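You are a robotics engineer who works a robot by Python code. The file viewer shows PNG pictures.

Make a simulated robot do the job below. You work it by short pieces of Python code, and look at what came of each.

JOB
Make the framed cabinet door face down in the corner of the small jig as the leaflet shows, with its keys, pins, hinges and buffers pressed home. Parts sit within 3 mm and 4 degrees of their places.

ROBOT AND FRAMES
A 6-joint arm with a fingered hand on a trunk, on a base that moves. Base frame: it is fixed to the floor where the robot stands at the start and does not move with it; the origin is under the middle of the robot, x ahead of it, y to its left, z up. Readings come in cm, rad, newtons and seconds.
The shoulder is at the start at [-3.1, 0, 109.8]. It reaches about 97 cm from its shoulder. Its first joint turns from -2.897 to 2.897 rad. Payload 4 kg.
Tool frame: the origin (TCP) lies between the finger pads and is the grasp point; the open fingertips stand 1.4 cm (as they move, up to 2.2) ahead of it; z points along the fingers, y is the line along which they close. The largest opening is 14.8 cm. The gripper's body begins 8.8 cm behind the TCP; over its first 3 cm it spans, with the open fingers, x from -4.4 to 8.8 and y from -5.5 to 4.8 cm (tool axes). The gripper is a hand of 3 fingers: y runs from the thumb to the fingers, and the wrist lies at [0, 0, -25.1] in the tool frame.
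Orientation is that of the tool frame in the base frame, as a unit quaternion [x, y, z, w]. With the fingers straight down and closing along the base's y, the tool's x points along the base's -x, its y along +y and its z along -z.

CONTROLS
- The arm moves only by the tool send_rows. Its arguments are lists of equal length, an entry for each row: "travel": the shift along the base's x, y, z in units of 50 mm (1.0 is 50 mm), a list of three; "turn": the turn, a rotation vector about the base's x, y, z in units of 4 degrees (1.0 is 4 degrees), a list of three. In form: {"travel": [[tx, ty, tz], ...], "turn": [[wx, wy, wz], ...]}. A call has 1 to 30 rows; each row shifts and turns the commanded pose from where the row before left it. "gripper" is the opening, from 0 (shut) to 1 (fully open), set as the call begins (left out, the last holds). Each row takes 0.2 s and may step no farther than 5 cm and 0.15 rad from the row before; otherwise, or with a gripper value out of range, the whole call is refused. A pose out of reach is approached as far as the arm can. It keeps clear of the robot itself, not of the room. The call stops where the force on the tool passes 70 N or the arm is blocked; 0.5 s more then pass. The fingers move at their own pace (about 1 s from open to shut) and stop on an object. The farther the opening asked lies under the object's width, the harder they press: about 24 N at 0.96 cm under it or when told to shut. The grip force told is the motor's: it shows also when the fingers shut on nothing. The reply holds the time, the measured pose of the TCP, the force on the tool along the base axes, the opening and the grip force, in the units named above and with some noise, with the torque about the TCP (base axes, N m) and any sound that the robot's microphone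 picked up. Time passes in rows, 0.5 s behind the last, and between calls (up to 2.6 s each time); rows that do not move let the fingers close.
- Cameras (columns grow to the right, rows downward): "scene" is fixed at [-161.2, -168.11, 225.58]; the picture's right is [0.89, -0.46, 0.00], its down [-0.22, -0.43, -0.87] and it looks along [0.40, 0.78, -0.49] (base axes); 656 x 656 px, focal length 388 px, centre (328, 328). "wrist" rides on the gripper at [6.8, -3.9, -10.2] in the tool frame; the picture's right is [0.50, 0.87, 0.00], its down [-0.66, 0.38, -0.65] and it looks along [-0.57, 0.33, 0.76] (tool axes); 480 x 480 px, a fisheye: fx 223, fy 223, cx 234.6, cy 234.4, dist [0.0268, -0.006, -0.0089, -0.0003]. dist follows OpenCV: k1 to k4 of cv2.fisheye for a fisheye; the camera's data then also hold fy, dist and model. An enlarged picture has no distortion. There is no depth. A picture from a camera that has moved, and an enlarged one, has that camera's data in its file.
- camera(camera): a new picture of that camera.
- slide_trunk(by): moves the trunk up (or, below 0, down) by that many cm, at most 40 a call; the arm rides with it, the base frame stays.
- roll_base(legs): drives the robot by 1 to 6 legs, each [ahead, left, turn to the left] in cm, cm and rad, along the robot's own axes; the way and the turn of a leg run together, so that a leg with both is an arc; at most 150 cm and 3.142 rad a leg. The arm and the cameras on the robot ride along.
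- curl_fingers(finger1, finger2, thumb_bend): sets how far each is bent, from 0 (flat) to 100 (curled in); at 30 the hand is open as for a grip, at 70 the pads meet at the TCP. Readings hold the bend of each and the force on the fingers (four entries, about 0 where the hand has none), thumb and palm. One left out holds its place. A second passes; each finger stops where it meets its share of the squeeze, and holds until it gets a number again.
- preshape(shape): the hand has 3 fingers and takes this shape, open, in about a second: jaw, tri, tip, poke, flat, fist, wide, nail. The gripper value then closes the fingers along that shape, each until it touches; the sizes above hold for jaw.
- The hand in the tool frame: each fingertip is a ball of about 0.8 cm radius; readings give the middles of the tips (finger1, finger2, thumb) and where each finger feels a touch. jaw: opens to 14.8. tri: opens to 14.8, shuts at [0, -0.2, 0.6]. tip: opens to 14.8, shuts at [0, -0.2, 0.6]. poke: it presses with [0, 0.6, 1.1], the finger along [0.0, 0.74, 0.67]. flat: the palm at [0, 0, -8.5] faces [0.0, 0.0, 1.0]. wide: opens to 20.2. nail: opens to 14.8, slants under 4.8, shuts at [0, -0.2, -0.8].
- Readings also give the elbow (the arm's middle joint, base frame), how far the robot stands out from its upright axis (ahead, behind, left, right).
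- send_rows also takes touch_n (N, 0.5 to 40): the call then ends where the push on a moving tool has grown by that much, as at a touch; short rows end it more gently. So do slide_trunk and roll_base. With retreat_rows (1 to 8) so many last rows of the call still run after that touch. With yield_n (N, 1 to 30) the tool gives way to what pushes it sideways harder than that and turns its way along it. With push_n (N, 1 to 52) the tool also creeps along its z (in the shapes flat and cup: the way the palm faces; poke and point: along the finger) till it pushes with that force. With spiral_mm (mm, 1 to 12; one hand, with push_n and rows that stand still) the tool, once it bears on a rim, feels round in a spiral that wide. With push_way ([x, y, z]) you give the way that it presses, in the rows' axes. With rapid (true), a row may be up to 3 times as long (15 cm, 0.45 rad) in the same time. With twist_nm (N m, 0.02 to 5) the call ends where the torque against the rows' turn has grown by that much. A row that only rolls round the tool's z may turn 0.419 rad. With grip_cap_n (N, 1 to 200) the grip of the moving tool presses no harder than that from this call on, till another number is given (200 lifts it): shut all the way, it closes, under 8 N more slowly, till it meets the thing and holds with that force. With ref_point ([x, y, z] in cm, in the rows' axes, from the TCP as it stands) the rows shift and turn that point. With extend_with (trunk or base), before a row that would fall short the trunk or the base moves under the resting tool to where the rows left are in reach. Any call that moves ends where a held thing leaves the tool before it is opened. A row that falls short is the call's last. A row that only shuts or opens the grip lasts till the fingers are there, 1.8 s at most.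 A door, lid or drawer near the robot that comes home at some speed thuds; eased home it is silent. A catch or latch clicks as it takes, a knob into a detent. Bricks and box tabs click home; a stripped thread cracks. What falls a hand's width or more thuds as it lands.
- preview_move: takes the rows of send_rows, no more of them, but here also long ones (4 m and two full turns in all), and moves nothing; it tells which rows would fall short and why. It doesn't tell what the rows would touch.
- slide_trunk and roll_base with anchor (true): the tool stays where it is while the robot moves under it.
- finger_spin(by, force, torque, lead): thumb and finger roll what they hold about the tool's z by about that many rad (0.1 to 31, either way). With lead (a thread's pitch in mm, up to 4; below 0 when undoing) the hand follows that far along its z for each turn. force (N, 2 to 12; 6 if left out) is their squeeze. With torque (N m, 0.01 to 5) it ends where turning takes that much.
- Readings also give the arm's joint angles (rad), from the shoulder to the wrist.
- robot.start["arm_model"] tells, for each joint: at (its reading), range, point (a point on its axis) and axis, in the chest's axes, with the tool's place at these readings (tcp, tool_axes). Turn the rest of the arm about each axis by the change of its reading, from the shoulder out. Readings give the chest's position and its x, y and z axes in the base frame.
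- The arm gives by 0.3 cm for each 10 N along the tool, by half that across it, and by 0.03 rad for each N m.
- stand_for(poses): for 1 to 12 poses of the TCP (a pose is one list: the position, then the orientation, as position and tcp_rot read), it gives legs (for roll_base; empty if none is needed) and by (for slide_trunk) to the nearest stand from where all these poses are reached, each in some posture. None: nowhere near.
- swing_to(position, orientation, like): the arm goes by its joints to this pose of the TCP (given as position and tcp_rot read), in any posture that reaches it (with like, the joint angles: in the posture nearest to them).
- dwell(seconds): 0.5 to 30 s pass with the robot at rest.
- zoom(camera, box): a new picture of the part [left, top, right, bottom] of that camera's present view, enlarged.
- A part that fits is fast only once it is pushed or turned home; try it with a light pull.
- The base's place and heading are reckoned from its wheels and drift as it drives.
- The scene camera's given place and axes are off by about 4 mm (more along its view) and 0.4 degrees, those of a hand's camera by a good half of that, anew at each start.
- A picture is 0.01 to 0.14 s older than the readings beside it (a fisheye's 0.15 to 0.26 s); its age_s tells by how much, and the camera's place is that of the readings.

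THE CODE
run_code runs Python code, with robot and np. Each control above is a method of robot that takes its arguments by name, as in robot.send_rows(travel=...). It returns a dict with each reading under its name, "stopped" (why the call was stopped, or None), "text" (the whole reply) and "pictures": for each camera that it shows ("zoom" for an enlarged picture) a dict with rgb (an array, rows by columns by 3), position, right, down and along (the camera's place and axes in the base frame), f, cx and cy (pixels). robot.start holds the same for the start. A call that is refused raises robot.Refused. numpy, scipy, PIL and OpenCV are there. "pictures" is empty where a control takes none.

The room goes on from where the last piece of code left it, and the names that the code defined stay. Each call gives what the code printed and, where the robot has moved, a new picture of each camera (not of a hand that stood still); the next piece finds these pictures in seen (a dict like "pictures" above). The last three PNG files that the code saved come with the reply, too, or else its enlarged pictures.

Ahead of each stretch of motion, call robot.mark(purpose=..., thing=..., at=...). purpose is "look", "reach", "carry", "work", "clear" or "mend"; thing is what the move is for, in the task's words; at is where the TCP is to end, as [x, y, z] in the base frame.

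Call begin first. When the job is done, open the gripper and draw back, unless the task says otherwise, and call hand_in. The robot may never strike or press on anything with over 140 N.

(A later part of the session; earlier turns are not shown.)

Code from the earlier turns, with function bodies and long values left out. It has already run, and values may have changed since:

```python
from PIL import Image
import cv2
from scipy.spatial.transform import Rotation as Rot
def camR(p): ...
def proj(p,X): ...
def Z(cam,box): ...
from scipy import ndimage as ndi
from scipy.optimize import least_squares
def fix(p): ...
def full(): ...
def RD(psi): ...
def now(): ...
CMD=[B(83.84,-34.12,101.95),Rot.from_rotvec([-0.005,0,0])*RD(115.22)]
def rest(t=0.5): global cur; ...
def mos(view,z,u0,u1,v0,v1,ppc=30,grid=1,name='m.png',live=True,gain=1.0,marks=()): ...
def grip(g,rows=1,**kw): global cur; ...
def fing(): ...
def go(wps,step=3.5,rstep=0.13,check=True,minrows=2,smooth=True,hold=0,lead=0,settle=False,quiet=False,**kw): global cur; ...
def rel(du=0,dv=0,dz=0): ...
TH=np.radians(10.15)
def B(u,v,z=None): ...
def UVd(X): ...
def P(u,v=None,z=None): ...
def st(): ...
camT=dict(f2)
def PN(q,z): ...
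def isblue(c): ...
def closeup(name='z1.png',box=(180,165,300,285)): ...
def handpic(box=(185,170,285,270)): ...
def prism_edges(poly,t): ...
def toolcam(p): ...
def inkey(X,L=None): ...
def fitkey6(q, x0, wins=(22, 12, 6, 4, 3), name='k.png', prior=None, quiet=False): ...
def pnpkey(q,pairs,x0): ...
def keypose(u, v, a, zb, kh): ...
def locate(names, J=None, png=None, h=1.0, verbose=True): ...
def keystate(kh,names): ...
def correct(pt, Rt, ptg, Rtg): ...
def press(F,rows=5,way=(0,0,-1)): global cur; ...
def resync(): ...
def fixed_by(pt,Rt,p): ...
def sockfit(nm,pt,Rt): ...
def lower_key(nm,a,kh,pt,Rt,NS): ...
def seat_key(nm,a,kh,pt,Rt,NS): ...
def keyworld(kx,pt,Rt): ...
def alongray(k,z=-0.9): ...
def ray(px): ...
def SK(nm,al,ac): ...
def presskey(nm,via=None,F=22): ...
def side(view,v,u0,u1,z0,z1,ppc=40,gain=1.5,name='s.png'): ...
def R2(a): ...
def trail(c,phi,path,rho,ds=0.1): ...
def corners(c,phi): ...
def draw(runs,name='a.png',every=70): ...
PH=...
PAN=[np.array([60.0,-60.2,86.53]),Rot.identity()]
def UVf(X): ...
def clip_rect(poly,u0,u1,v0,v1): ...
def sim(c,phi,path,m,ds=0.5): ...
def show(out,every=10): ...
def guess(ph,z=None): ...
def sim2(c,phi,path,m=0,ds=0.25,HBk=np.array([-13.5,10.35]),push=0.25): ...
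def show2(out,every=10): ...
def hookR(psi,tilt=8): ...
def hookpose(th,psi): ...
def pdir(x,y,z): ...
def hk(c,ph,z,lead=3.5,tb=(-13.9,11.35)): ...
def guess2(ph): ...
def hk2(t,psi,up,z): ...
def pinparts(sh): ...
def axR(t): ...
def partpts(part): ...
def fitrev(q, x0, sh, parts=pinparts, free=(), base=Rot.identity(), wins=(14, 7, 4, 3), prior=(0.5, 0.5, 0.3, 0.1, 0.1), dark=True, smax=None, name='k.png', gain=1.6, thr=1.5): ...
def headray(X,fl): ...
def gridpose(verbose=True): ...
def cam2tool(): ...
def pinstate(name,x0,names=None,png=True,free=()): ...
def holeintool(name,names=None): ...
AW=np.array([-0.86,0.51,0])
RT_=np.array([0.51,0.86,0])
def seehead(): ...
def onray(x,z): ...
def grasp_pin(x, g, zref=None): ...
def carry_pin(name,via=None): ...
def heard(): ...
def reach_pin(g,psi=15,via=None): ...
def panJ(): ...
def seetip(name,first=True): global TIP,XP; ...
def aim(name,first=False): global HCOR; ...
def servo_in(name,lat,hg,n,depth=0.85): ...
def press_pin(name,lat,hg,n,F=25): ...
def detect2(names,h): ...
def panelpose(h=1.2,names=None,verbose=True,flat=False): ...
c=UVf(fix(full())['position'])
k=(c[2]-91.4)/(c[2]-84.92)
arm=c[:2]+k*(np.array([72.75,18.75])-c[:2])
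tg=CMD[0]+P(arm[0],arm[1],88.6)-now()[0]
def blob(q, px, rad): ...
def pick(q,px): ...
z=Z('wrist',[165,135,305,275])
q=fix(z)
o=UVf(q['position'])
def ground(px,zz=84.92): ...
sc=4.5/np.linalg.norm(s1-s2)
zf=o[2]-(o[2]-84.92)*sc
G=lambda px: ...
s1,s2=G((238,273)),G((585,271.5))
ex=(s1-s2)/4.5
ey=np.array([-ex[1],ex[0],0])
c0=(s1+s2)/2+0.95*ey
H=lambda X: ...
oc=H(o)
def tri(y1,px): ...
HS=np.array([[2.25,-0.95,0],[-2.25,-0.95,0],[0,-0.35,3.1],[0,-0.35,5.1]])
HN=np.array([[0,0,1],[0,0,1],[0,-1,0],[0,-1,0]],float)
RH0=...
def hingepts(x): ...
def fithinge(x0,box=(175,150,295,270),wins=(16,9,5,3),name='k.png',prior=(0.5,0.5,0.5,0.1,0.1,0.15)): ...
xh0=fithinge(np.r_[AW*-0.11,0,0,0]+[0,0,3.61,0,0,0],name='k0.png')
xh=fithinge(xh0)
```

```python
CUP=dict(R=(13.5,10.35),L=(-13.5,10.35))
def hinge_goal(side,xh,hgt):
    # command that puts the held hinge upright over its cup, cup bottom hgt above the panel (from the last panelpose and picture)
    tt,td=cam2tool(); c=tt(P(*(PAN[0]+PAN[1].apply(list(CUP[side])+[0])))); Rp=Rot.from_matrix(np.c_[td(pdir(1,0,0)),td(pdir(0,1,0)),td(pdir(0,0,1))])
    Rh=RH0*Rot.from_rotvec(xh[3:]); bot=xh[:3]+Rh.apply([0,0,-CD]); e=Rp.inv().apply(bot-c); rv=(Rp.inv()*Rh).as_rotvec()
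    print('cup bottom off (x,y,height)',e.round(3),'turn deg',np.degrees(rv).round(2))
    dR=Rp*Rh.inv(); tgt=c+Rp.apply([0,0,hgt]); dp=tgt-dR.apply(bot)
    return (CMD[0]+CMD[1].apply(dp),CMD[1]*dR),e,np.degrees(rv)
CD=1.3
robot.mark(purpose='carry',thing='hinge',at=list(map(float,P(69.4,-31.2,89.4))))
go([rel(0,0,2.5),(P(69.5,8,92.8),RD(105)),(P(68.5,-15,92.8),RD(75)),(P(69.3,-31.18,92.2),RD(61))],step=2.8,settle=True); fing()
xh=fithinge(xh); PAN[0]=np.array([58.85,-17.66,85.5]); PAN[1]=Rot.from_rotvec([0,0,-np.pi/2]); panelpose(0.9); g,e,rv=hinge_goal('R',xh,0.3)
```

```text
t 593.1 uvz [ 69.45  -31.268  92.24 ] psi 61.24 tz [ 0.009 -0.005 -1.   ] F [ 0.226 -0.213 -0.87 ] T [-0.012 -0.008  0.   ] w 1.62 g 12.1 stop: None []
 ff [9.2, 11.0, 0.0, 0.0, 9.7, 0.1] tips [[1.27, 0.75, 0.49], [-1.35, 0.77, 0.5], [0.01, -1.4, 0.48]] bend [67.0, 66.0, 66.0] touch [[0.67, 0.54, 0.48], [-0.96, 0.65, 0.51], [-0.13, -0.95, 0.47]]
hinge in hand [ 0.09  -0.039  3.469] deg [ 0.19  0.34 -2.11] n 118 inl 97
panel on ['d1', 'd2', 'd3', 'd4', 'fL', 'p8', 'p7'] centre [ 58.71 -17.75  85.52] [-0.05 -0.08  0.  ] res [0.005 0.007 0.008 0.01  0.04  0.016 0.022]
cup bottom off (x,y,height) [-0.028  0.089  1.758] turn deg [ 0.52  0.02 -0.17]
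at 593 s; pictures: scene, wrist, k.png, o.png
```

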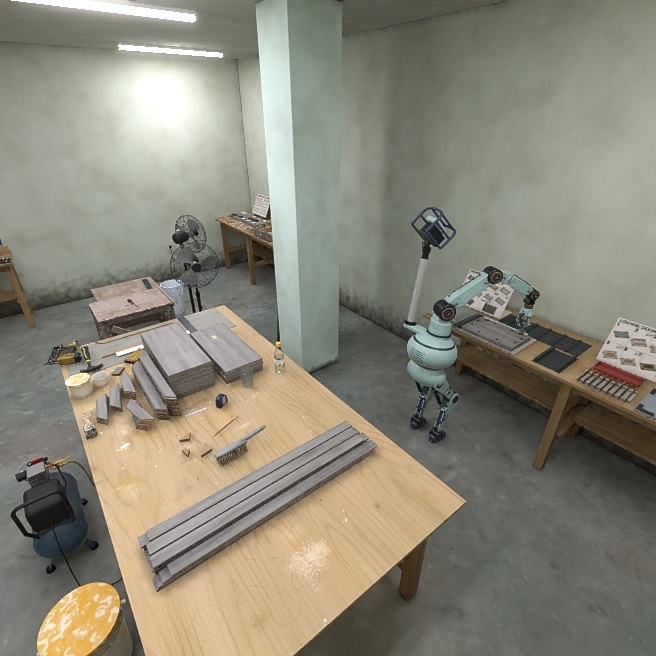

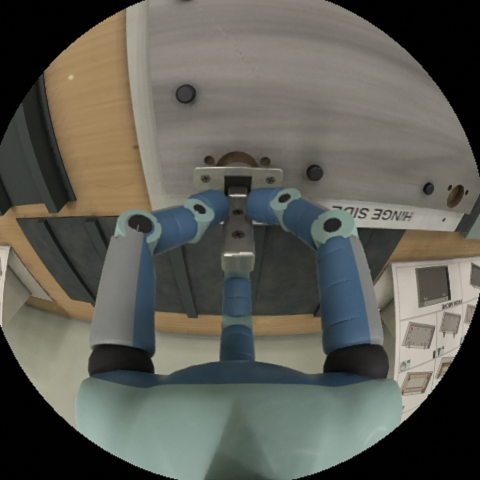

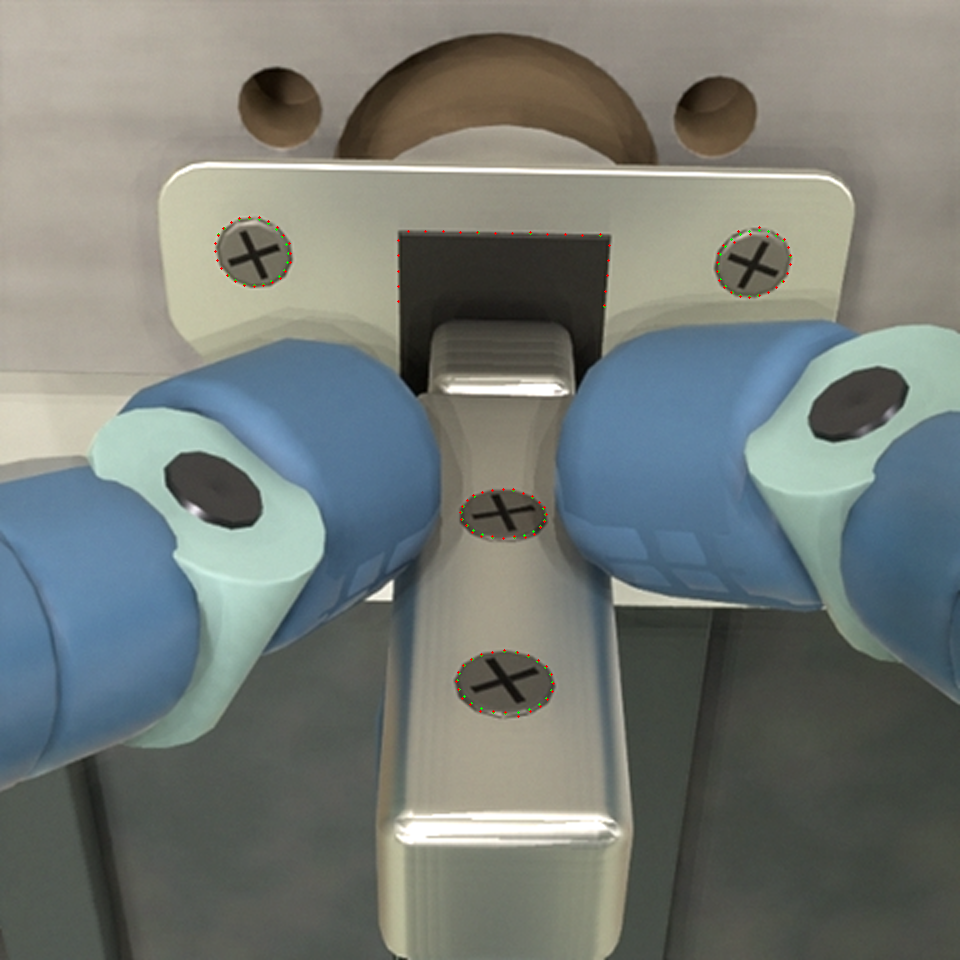

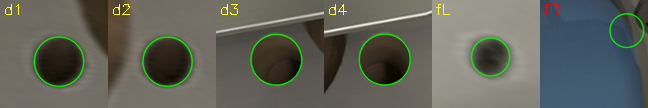

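```python
def crosses(x):
    out=[]; ims=[]; fl=full(); c0=fix(fl)
    for c,n in zip(HS,HN):
        R=RH0*Rot.from_rotvec(x[3:]); X=R.apply(c)+x[:3]
        d=camR(camT).T@(X-camT['position']); Xw=c0['position']+camR(c0)@d; u,v=proj(c0,Xw)
        q=toolcam(Z('wrist',[u-40,v-40,u+40,v+40])); e1=R.apply([1,0,0]); e2=R.apply(np.cross(n,[1,0,0])); g=np.arange(-0.6,0.601,0.01); A,Bq=np.meshgrid(g,g)
        U=proj(q,X+A[...,None]*e1+Bq[...,None]*e2).astype(np.float32); im=cv2.remap(q['rgb'].astype(np.float32).mean(2),U[...,0],U[...,1],cv2.INTER_CUBIC)
        # symmetric under a half turn about the middle
        m=np.array([0.,0.]); w=np.clip(np.percentile(im,12)-im,0,None)*(np.hypot(A,Bq)<0.45); m=np.array([(w*A).sum(),(w*Bq).sum()])/w.sum()
        for it in range(5):
            ins=np.hypot(A-m[0],Bq-m[1])<0.28; lo,hi=np.percentile(im[ins],4),np.percentile(im[ins],75); w=np.clip((lo+0.6*(hi-lo)-im)/(0.4*(hi-lo)),0,1)*ins; m=np.array([(w*A).sum(),(w*Bq).sum()])/w.sum()
        r=X+m[0]*e1+m[1]*e2-camT['position']; out.append(r/np.linalg.norm(r)); t=cv2.cvtColor(np.clip(im*1.5,0,255).astype(np.uint8),cv2.COLOR_GRAY2RGB); cv2.circle(t,(int(round(m[0]*100+60)),int(round(m[1]*100+60))),1,(255,0,0),-1); ims.append(t)
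    Image.fromarray(np.hstack(ims)).save('x.png'); return np.array(out)
def fithinge2(x):
    D=crosses(x)
    def res(y):
        c=(RH0*Rot.from_rotvec(y[3:])).apply(HS)+y[:3]-camT['position']; ds=np.linalg.norm(c,axis=1,keepdims=True); return ((c/ds-D)*ds/0.005).ravel()
    s=least_squares(res,x); print('hinge in hand',s.x[:3].round(3),'deg',np.degrees(s.x[3:]).round(2),'res %.3f'%(np.abs(s.fun).max()*0.005)); return s.x
xh=fithinge2(xh); xh=fithinge2(xh); g,e,rv=hinge_goal('R',xh,0.3)
```

```text
hinge in hand [0.04  0.007 3.554] deg [ 0.28  0.44 -1.86] res 0.005
hinge in hand [ 0.047 -0.002  3.537] deg [ 0.34  0.4  -1.95] res 0.005
cup bottom off (x,y,height) [-0.041  0.148  1.691] turn deg [ 0.67  0.08 -0.01]
at 593 s; pictures: x.png
```

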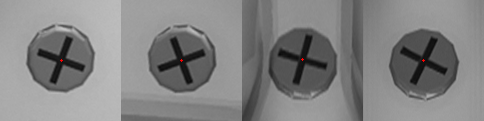

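```python
go([g],step=0.5,rstep=0.03,settle=True)
xh=fithinge2(xh); panelpose(0.7); g,e,rv=hinge_goal('R',xh,0.1); closeup('z1.png',(185,140,285,240))
```

```text
t 594.8 uvz [ 69.328 -31.267  90.77 ] psi 61.35 tz [-0.003 -0.008 -1.   ] F [ 0.005  0.314 -0.37 ] T [-0.038 -0.044  0.01 ] w 1.66 g 11.6 stop: None []
hinge in hand [0.039 0.01  3.542] deg [ 0.44  0.45 -1.98] res 0.005
panel on ['d1', 'd2', 'fL', 'p8', 'p7'] centre [ 58.73 -17.8   85.61] [-0.07 -0.13 -0.05] res [0.013 0.006 0.032 0.008 0.02 ]
cup bottom off (x,y,height) [-0.037  0.048  0.221] turn deg [0.02 0.1  0.09]
at 595 s; pictures: scene, wrist, x.png, o.png, z1.png
```

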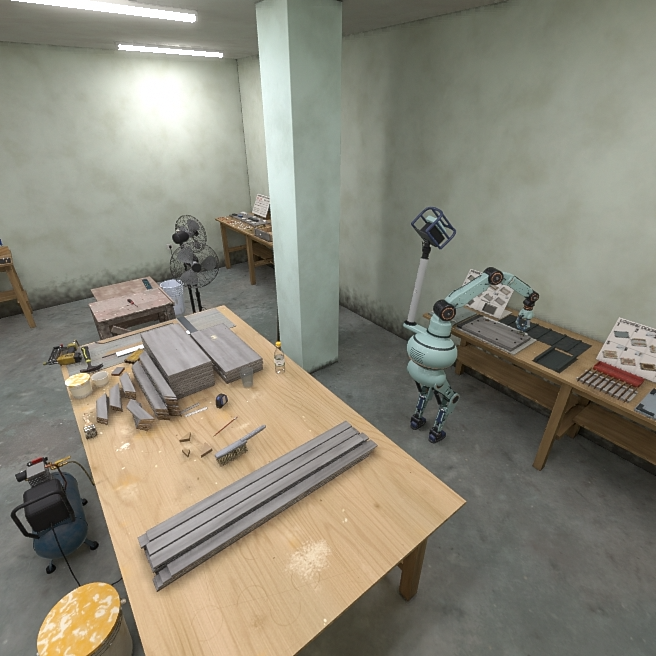

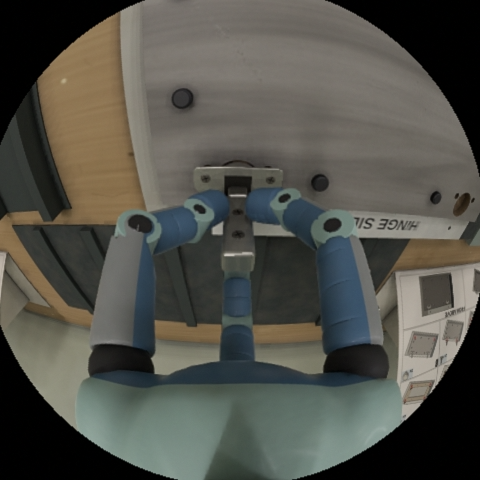

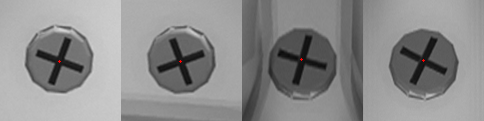

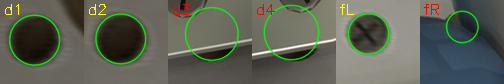

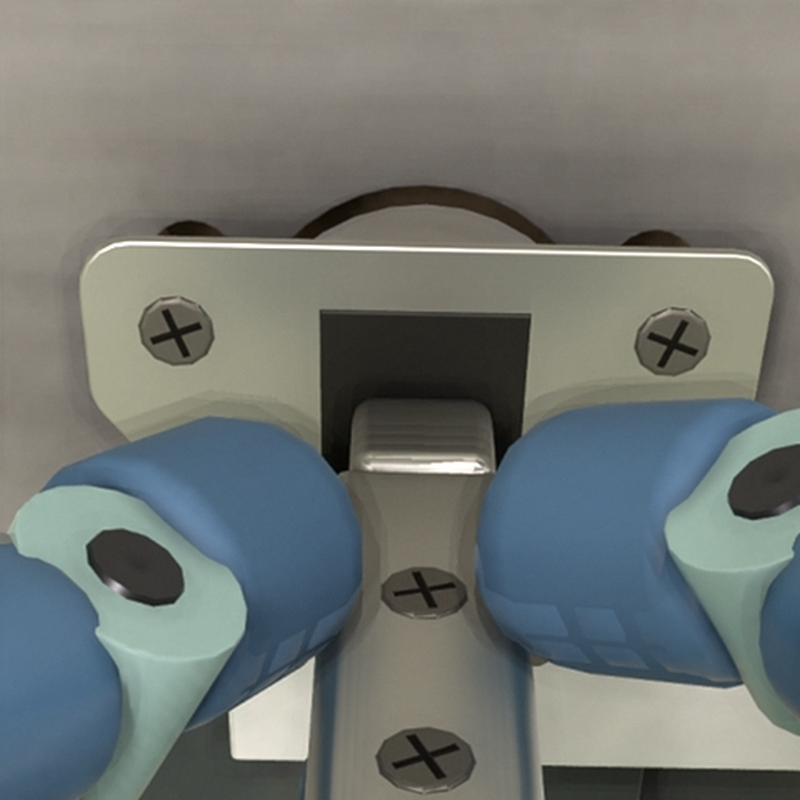

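```python
go([g,(g[0]+[0,0,-1.3],g[1])],step=0.2,touch_n=4,settle=True,smooth=False); fing()
xh=fithinge2(xh); panelpose(0.7); g,e,rv=hinge_goal('R',xh,-0.5); closeup('z1.png',(185,140,285,240))
```

```text
t 597.4 uvz [ 69.219 -31.136  89.34 ] psi 60.88 tz [-0.004 -0.005 -1.   ] F [ 0.531 -0.44   0.02 ] T [ 0.003 -0.041  0.   ] w 1.67 g 11.5 stop: None []
 ff [9.0, 12.1, 0.0, 0.0, 9.8, 0.1] tips [[1.27, 0.75, 0.49], [-1.35, 0.77, 0.5], [0.01, -1.4, 0.48]] bend [67.0, 66.0, 66.0] touch [[0.71, 0.59, 0.54], [-1.02, 0.53, 0.54], [-0.16, -0.88, 0.49]]
hinge in hand [-0.025  0.026  3.513] deg [ 1.59  0.19 -2.06] res 0.005
panel on ['d2', 'fL', 'fR', 'p1', 'p8', 'p7'] centre [ 58.77 -17.83  85.53] [-0.1  -0.26  0.02] res [0.005 0.03  0.019 0.005 0.016 0.026]
cup bottom off (x,y,height) [-0.001  0.028 -1.074] turn deg [ 1.   -0.21 -0.58]
at 597 s; pictures: scene, wrist, x.png, o.png, z1.png
```

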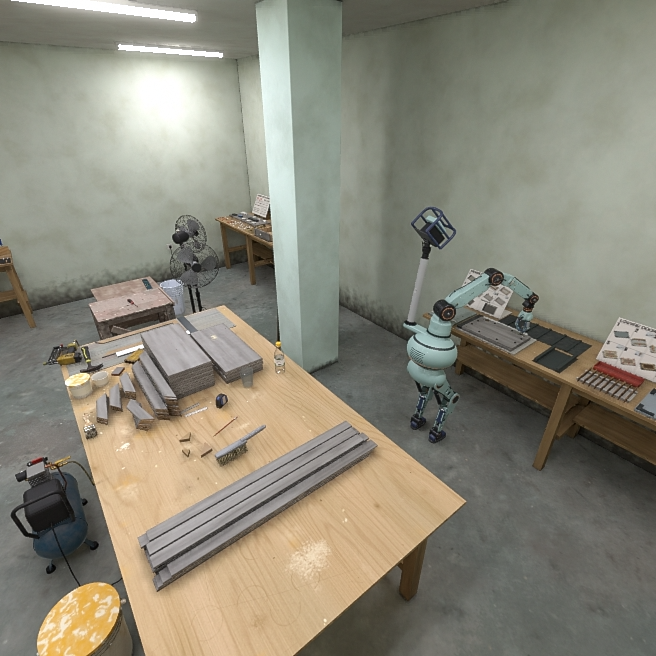

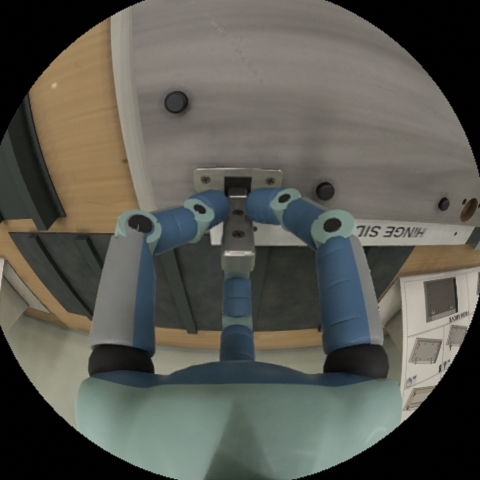

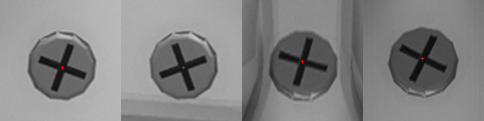

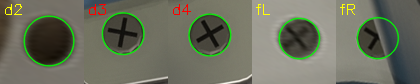

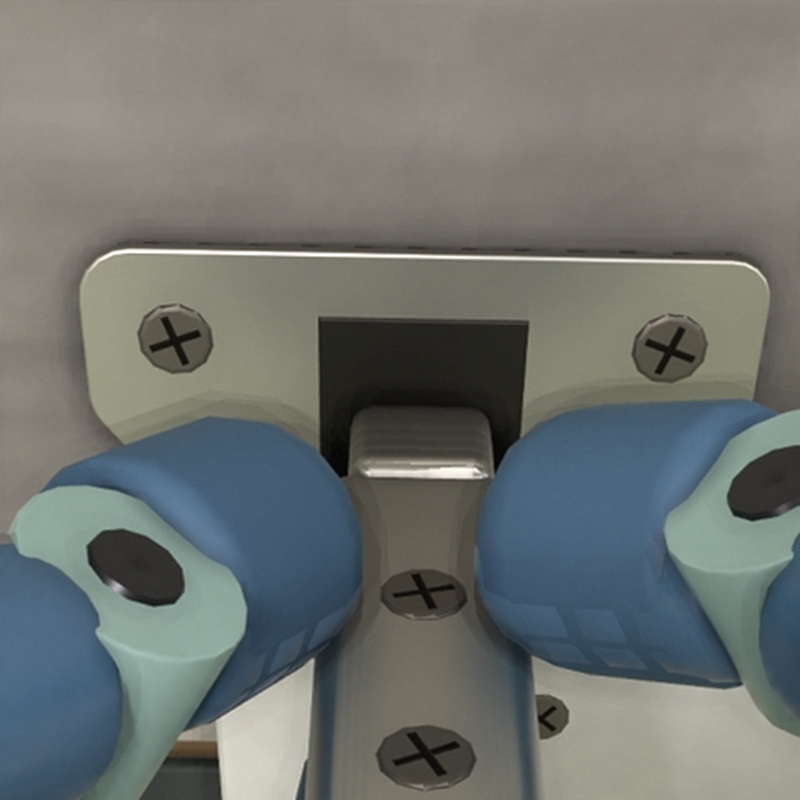

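```python
robot.mark(purpose='work',thing='hinge',at=list(map(float,P(69.25,-31.15,89.2))))
cur=robot.send_rows(travel=[[0,0,0]]*3,turn=[[0,0,0]]*3,gripper=0.0,grip_cap_n=22); print(heard())
press(25,rows=8); rest(); st(); fing()
xh=fithinge2(xh); panelpose(0.7,names=[k for k in PH if k not in('d3','d4','fR')]); g,e,rv=hinge_goal('R',xh,-0.5); closeup('z1.png',(185,140,285,240))
```

```text
[]
t 600.2 uvz [ 69.44  -31.551  88.9  ] psi 60.76 tz [ 0.007 -0.011 -1.   ] F [-0.403 -6.297 17.76 ] T [-0.019 -0.108 -0.04 ] w 1.76 g 22.5 stop: None ['heard: snap']
 ff [19.3, 24.5, 0.1, 0.0, 22.2, 0.1] tips [[0.75, -0.34, -0.04], [-1.21, 1.04, 0.3], [0.01, -1.07, 0.4]] bend [73.0, 67.0, 66.0] touch [[0.39, -0.3, 0.22], [-0.85, 0.87, 0.31], [0.28, -0.67, 0.34]]
['heard: snap']
t 600.7 uvz [ 69.458 -31.564  88.85 ] psi 60.76 tz [ 0.007 -0.011 -1.   ] F [ 0.664 -7.148 22.67 ] T [-0.012 -0.069 -0.01 ] w 1.76 g 22.2 stop: None []
 ff [20.0, 23.6, 0.1, 0.1, 21.8, 0.0] tips [[0.75, -0.34, -0.04], [-1.21, 1.04, 0.3], [0.01, -1.07, 0.4]] bend [73.0, 67.0, 66.0] touch [[0.28, -0.31, 0.22], [-0.83, 0.8, 0.29], [0.23, -0.69, 0.21]]
hinge in hand [0.254 0.173 2.869] deg [ 1.53  2.12 -0.83] res 0.215
panel on ['d2', 'fL', 'p1', 'p8', 'p7'] centre [ 58.78 -17.66  85.5 ] [ 0.01 -0.08  0.1 ] res [0.01  0.043 0.008 0.004 0.031]
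cup bottom off (x,y,height) [ 0.049 -0.005 -0.906] turn deg [1.68 1.28 0.56]
at 601 s; pictures: scene, wrist, x.png, o.png, z1.png
```

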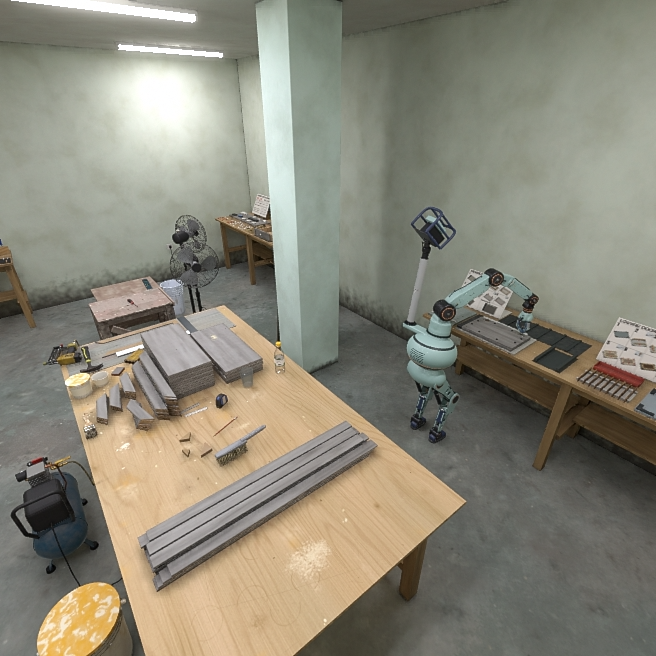

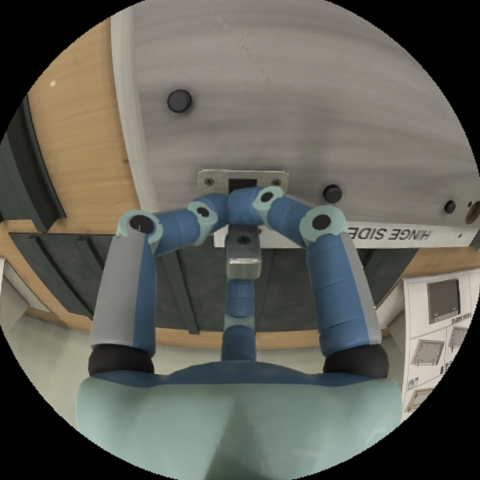

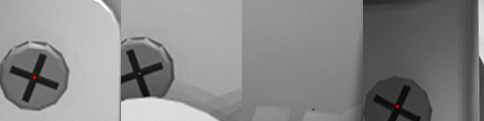

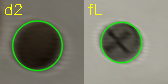

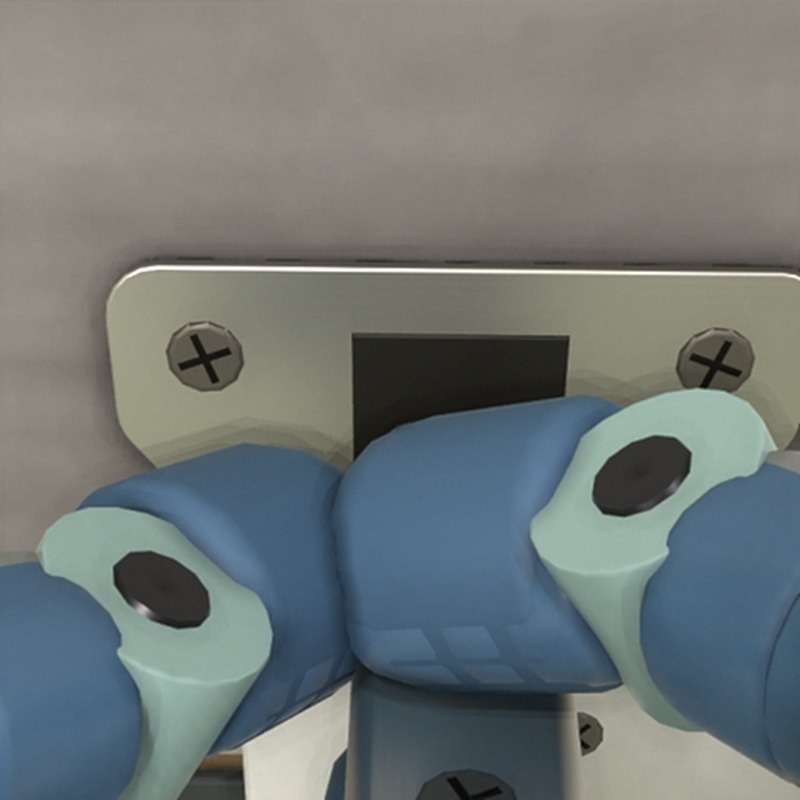

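```python
robot.mark(purpose='clear',thing='hinge',at=list(map(float,P(69.4,-31.3,94.8))))
go([(CMD[0]+B(-0.05,0.1,0.7),CMD[1])],step=0.25,gripper=0.25,hold=1,settle=True); fing(); closeup('z1.png',(175,150,295,270))
x_=fithinge2(np.r_[0.1,0.05,3.2,0,0,0]); x_=fithinge2(x_); panelpose(0.7,names=[k for k in PH if k not in('d3','d4','fR')]); _=hinge_goal('R',x_,-0.5)
```

```text
t 602.7 uvz [ 69.262 -31.123  88.5  ] psi 60.76 tz [-0.005 -0.007 -1.   ] F [ 0.532 -0.095 -0.4  ] T [-0.019 -0.047  0.01 ] w 3.63 g 0.1 stop: None []
 ff [0.0, 0.0, 0.1, 0.0, 0.0, 0.2] tips [[2.19, 1.29, 0.55], [-2.27, 1.25, 0.62], [0.02, -2.74, 0.65]] bend [60.0, 60.0, 60.0] touch None
hinge in hand [ 0.597 -0.028  2.416] deg [-2.71  5.31 11.36] res 0.110
hinge in hand [0.692 0.094 2.102] deg [-0.48  6.99 14.95] res 0.121
panel on ['d2', 'fL', 'p1', 'p7'] centre [ 58.73 -17.71  85.5 ] [-0.06 -0.07  0.07] res [0.011 0.038 0.006 0.028]
cup bottom off (x,y,height) [-0.697 -0.687 -0.569] turn deg [-1.11  6.65 16.37]
at 603 s; pictures: scene, wrist, z1.png, x.png, o.png
```

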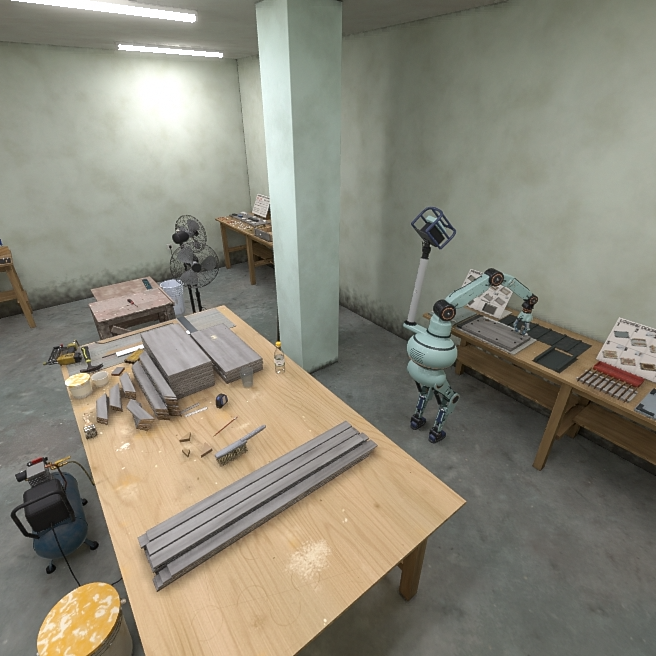

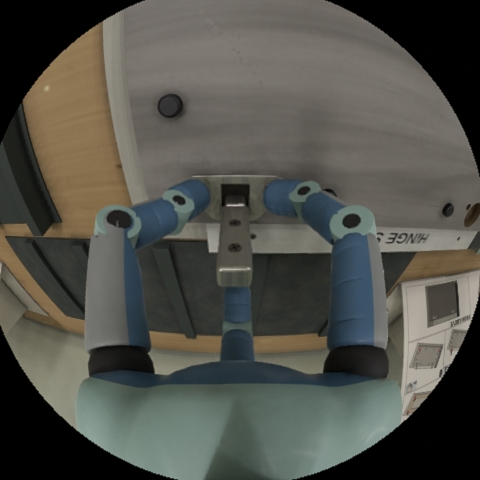

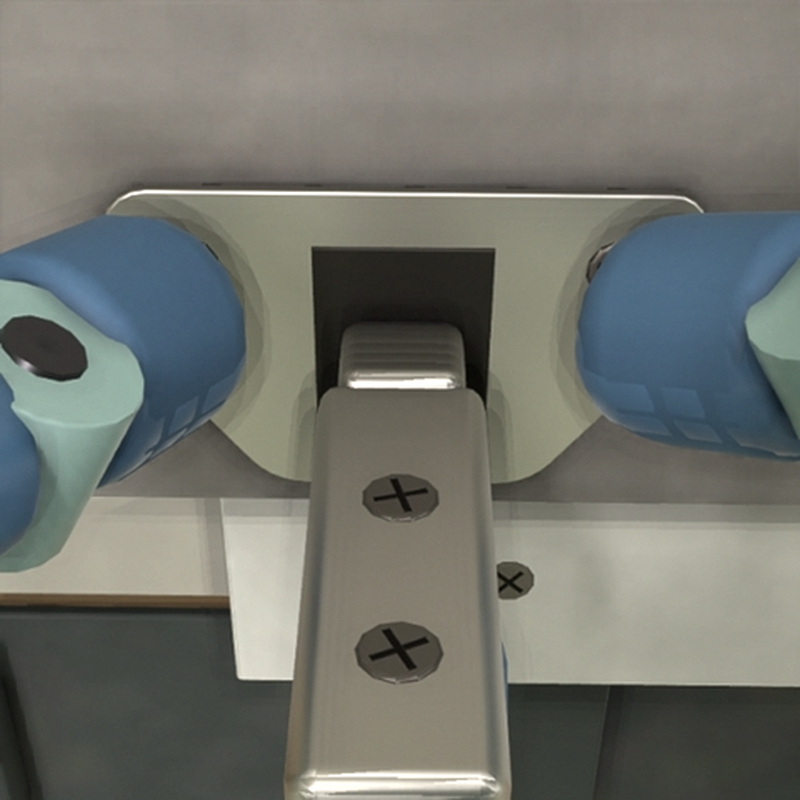

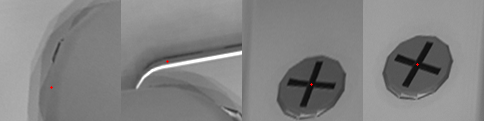

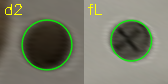

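```python
print(UVd(CMD[0]-now()[0])); CMD[0][2]=now()[0][2]
go([rel(0,0,5.0),rel(0,1.2,6.6)],step=2.2,quiet=True)
robot.mark(purpose='reach',thing='hinge',at=list(map(float,P(69.7,27.05,88.7))))
go([(P(68,-15,95.3),RD(35)),(P(68.5,14,95.0),RD(-15)),(P(69.65,27.1,94.3),RD(-34.8))],step=3.2,gripper=0.23,settle=True); fing()
x0=np.r_[0,0,now()[0][2]-85.0,0,0,0]
x2=fithinge(x0,box=(180,110,290,220),wins=(24,16,9,5,3)); x2=fithinge2(x2); x2=fithinge2(x2)
```

```text
[-0.159 -0.011  0.41 ]
t 609.0 uvz [69.639 27.148 94.22 ] psi -34.36 tz [-0.003 -0.003 -1.   ] F [-0.082  0.167 -0.07 ] T [-0.01   0.002 -0.02 ] w 3.3 g 0.1 stop: None []
 ff [0.0, 0.1, 0.1, 0.0, 0.0, 0.0] tips [[2.23, 1.21, 0.6], [-2.17, 1.21, 0.6], [0.01, -2.48, 0.59]] bend [61.0, 61.0, 61.0] touch None
hinge in hand [ 0.14  -0.005  9.118] deg [-0.03  0.31 -1.49] n 118 inl 117
hinge in hand [0.09  0.031 9.26 ] deg [ 0.2   0.37 -1.47] res 0.004
hinge in hand [0.089 0.031 9.263] deg [ 0.17  0.35 -1.48] res 0.004
at 609 s; pictures: scene, wrist, k.png, x.png
```

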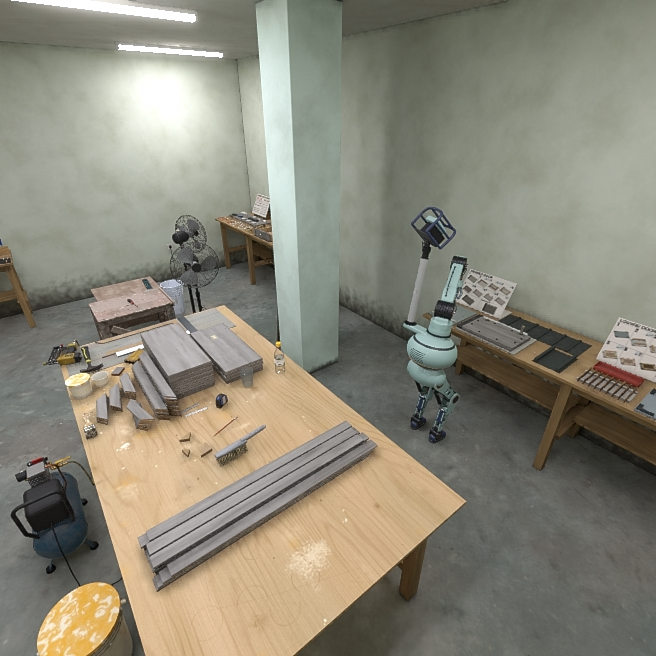

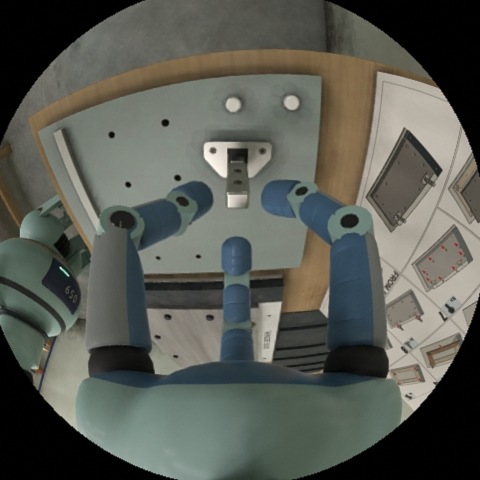

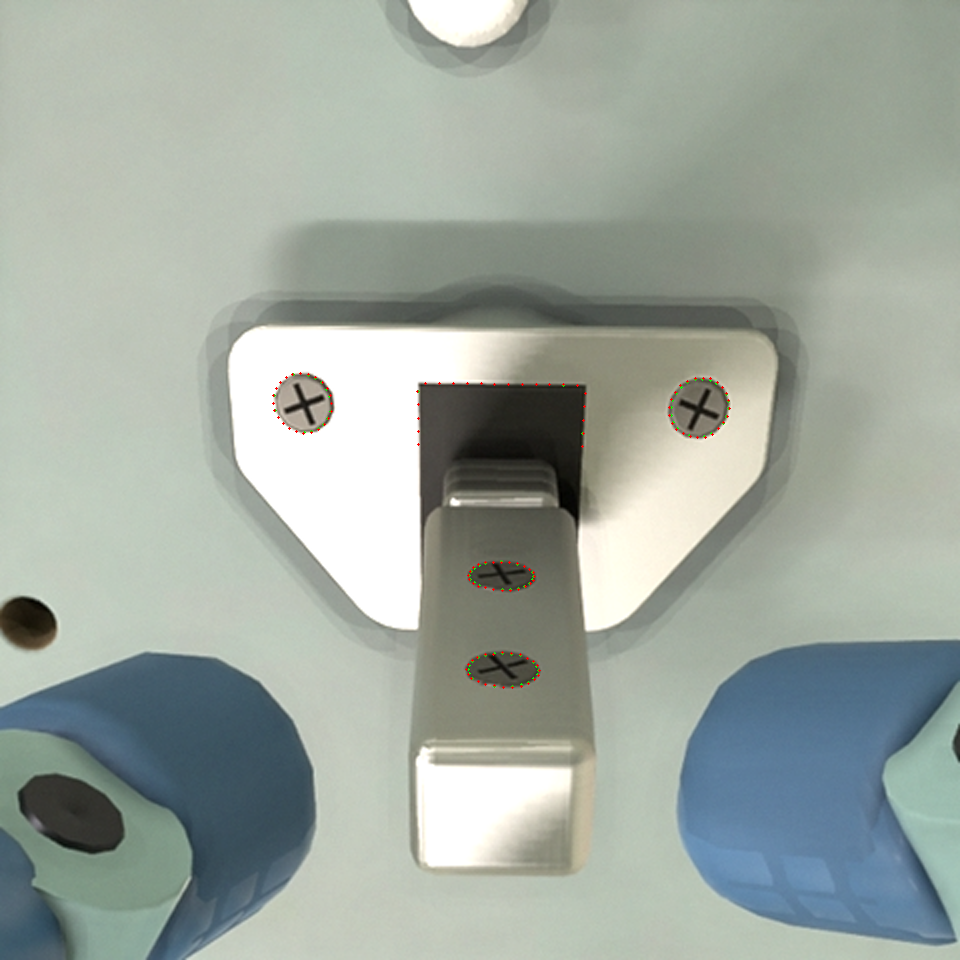

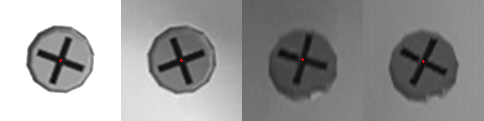

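```python
mos('V40',85.0,66,78,28,36,ppc=80,gain=1.0,name='m.png'); BUFCAM=UVf(fix(full())['position']); print(BUFCAM)
tg=CMD[0]+CMD[1].apply(x2[:3]-[0.06,-0.05,3.7]); Rg=CMD[1]*Rot.from_rotvec([0,0,np.radians(0.6)])
go([(tg+[0,0,4.2],Rg),(tg,Rg)],step=1.2,touch_n=4,settle=True)
x3=fithinge(np.r_[0.05,-0.05,3.7,0,0,np.radians(-0.9)],name=None)
assert np.linalg.norm(x3[:2]-[0.05,-0.05])<0.35
grip(0.0,rows=7,grip_cap_n=12); rest(); fing()
xh=fithinge(x3)
```

```text
[ 70.193  35.221 104.403]
t 612.3 uvz [69.606 27.022 88.87 ] psi -35.44 tz [-0.004 -0.002 -1.   ] F [ 0.371 -0.483  0.12 ] T [ 0.002  0.01  -0.04 ] w 3.3 g 0.1 stop: None []
hinge in hand [ 0.007 -0.019  3.742] deg [-0.11  0.34 -0.35] n 111 inl 107
t 615.0 uvz [69.596 27.023 88.88 ] psi -35.44 tz [-0.004 -0.002 -1.   ] F [-0.178 -0.029 -0.02 ] T [0.007 0.039 0.   ] w 1.36 g 8.8 stop: None []
 ff [6.2, 7.8, 0.0, 0.0, 3.6, 0.0] tips [[1.02, 0.78, 0.53], [-1.61, 0.66, 0.47], [0.06, -0.97, 0.41]] bend [68.0, 66.0, 68.0]
 ff [7.2, 8.8, 0.0, 0.0, 3.2, 0.1] tips [[1.14, 0.72, 0.54], [-1.47, 0.62, 0.52], [0.06, -0.97, 0.41]] bend [68.0, 66.0, 68.0] touch [[0.46, 0.74, 0.46], [-1.0, 0.63, 0.53], [-0.01, -0.38, 0.48]]
hinge in hand [-0.075 -0.119  3.757] deg [-1.64 -3.62 -3.45] n 21 inl 14
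at 616 s; pictures: scene, wrist, m.png, k.png
```

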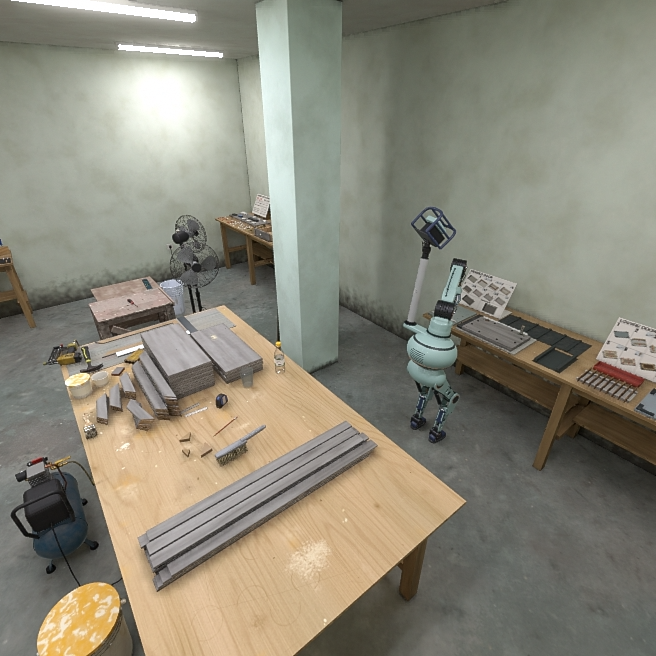

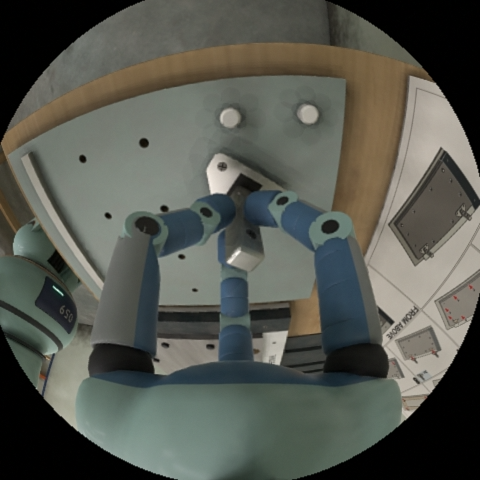

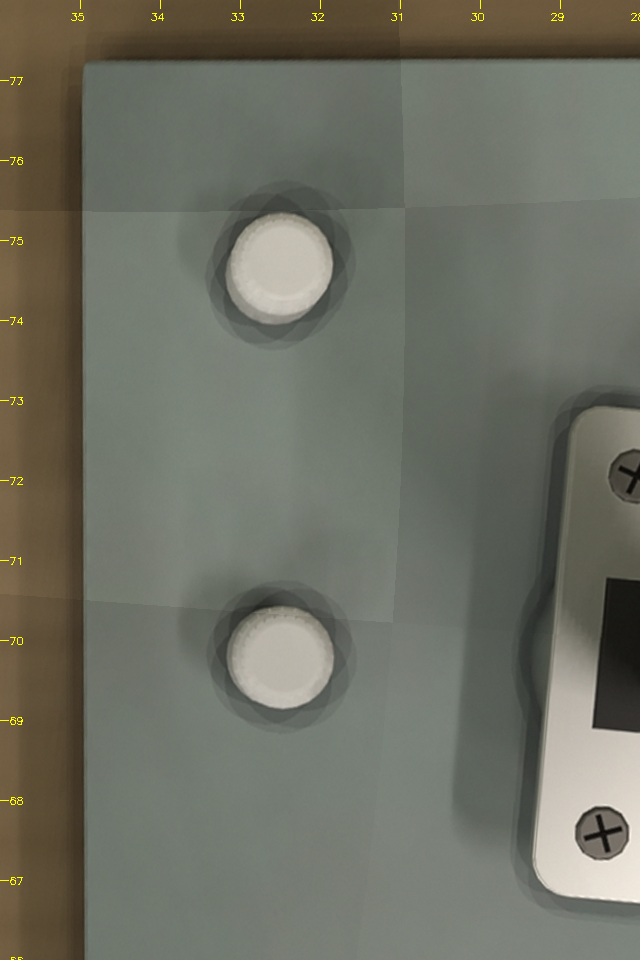

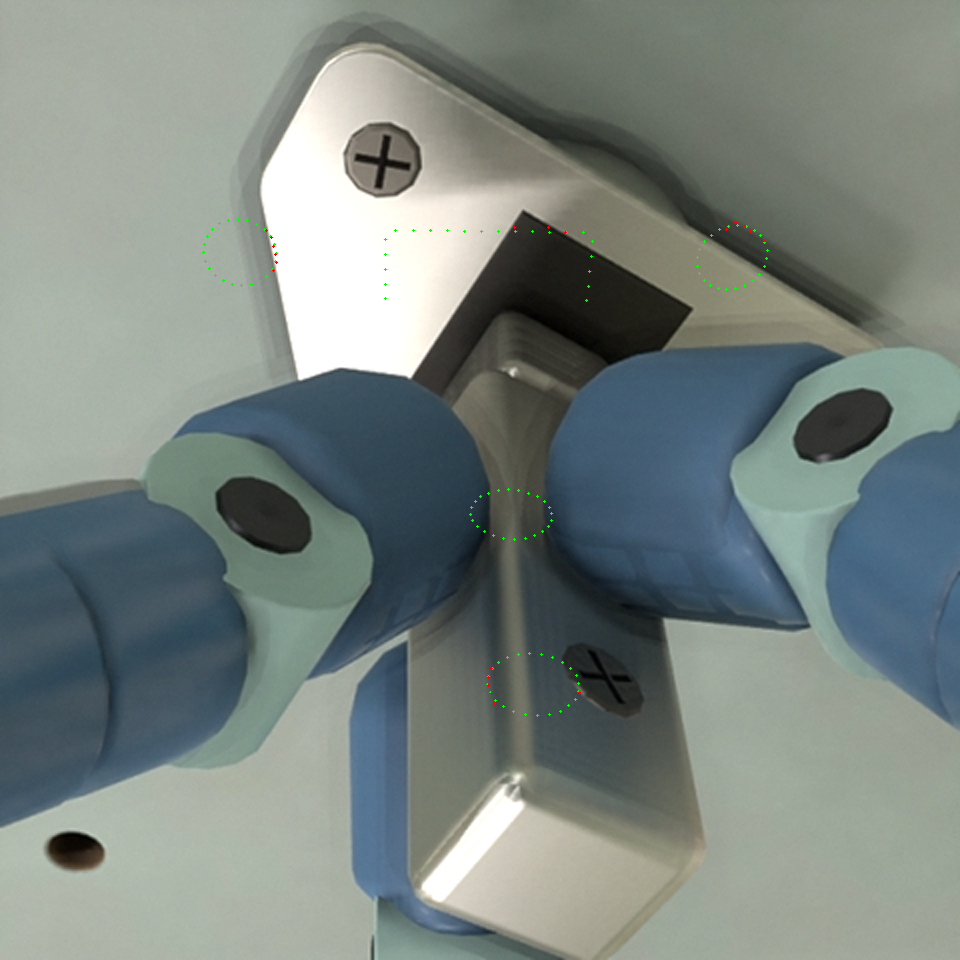

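```python
rest(1.0); st(); fing()
q,z=handpic((175,150,295,270)); Image.fromarray(np.clip(z['rgb']*1.4,0,255).astype(np.uint8)).resize((960,960),Image.LANCZOS).save('z1.png')
```

```text
t 616.5 uvz [69.604 27.012 88.89 ] psi -35.44 tz [-0.004 -0.002 -1.   ] F [-0.013  0.043  0.39 ] T [ 0.02  -0.004 -0.02 ] w 1.42 g 9.9 stop: None []
 ff [8.8, 9.9, 0.0, 0.0, 3.0, 0.1] tips [[1.18, 0.57, 0.53], [-1.39, 0.72, 0.51], [0.06, -0.97, 0.41]] bend [68.0, 66.0, 67.0] touch [[0.57, 0.7, 0.47], [-0.92, 0.65, 0.47], [-0.06, -0.38, 0.4]]
at 617 s; pictures: scene, wrist, z1.png
```

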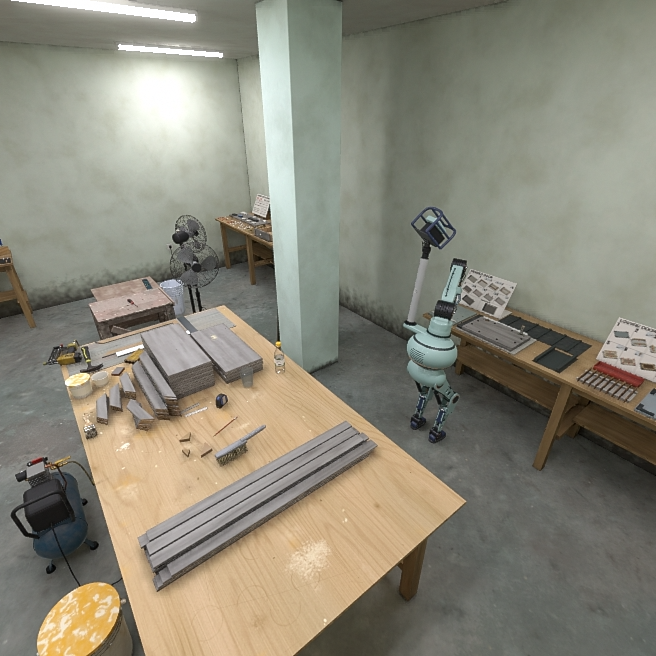

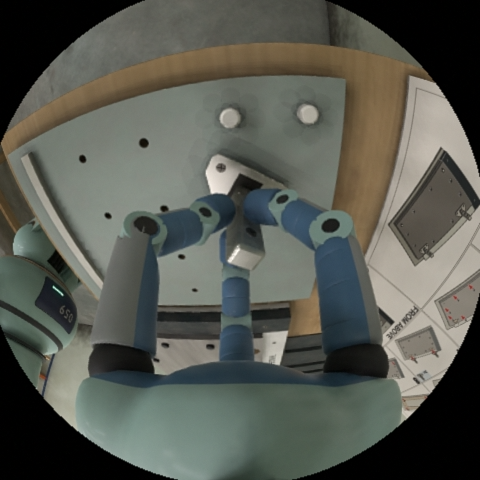

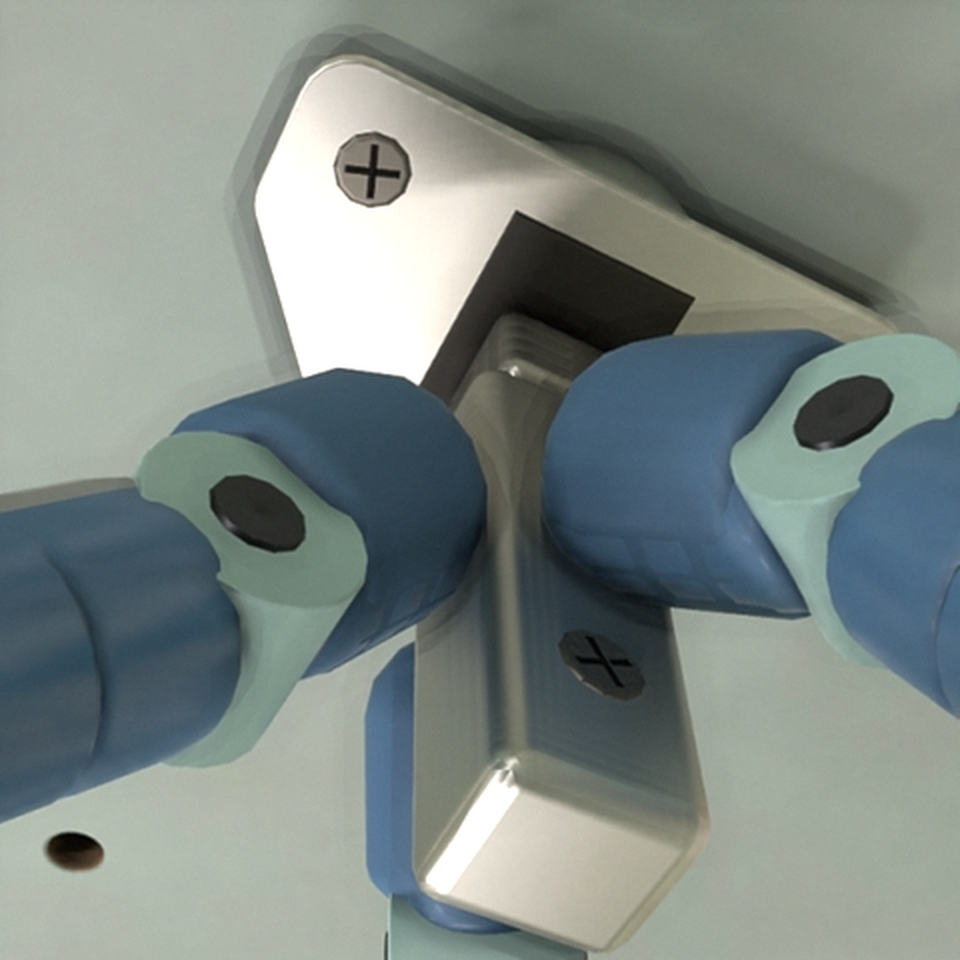

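```python
def hpnp(q,pairs,x0):
    X=np.array([a for a,b in pairs],float);U=(np.array([b for a,b in pairs],float)-.5)/2
    s=least_squares(lambda y:(proj(q,(RH0*Rot.from_rotvec(y[3:])).apply(X)+y[:3])-U).ravel(),x0); print(s.x[:3].round(3),np.degrees(s.x[3:]).round(2),np.abs(s.fun).max().round(2)); return s.x
xh=hpnp(q,[((2.25,-0.95,0),(372,171)),((0.95,-1.2,0),(516,211)),((-0.95,-1.2,0),(695,298)),((0,-0.35,5.1),(603,662))],np.r_[0,0,3.6,0,0,-0.5])
Rh=RH0*Rot.from_rotvec(xh[3:]); Rgoal=Rot.from_matrix(np.c_[B(0,-1,0),B(1,0,0),[0,0,1]])*Rh.inv()
pg=P(69.33,-4.18,85.57+1.7)-Rgoal.apply(xh[:3]+Rh.apply([0,0,-CD])); y=UVd(Rgoal.apply([0,1,0])); psg=np.degrees(np.arctan2(y[1],y[0])); print(UVf(pg),psg,UVd(Rgoal.apply([0,0,1])))
```

```text
[0.079 0.465 3.75 ] [  2.8   -0.31 -28.02] 0.3
[69.568 -4.624 92.316] 87.37154174876292 [-0.048 -0.007 -0.999]
at 617 s; pictures: none, as the robot has not moved
```

```python
robot.mark(purpose='carry',thing='hinge',at=list(map(float,P(69.6,-4.6,89.5))))
go([rel(0,0,2.5),(P(69.3,21,92.9),RD(-15)),(P(68.8,8,92.9),RD(45)),(pg,Rgoal)],step=2.5,rstep=0.14,settle=True); fing()
q,z=handpic((175,140,295,260)); Image.fromarray(np.clip(z['rgb']*1.4,0,255).astype(np.uint8)).resize((960,960),Image.LANCZOS).save('z1.png')
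PAN[0]=np.array([58.85,-17.66,85.5]); PAN[1]=Rot.from_rotvec([0,0,-np.pi/2]); panelpose(0.9,names=[k for k in PH if k not in('d3','d4')]);
```

```text
t 621.1 uvz [69.745 -4.635 92.22 ] psi 87.34 tz [-0.041 -0.007 -0.999] F [ 0.05   0.225 -0.94 ] T [-0.023 -0.016 -0.01 ] w 1.34 g 11.7 stop: None []
 ff [12.2, 12.9, 0.1, 0.1, 2.1, 0.1] tips [[1.17, 0.72, 0.58], [-1.25, 0.82, 0.48], [0.03, -0.82, 0.41]] bend [67.0, 67.0, 68.0] touch [[0.68, 0.65, 0.51], [-0.8, 0.79, 0.54], [0.06, -0.34, 0.4]]
panel on ['d2', 'fR', 'p6', 'p8', 'p7', 'p5'] centre [ 58.76 -17.8   85.64] [-0.02 -0.07  0.15] res [0.019 0.02  0.006 0.019 0.019 0.003]
at 621 s; pictures: scene, wrist, z1.png, o.png
```

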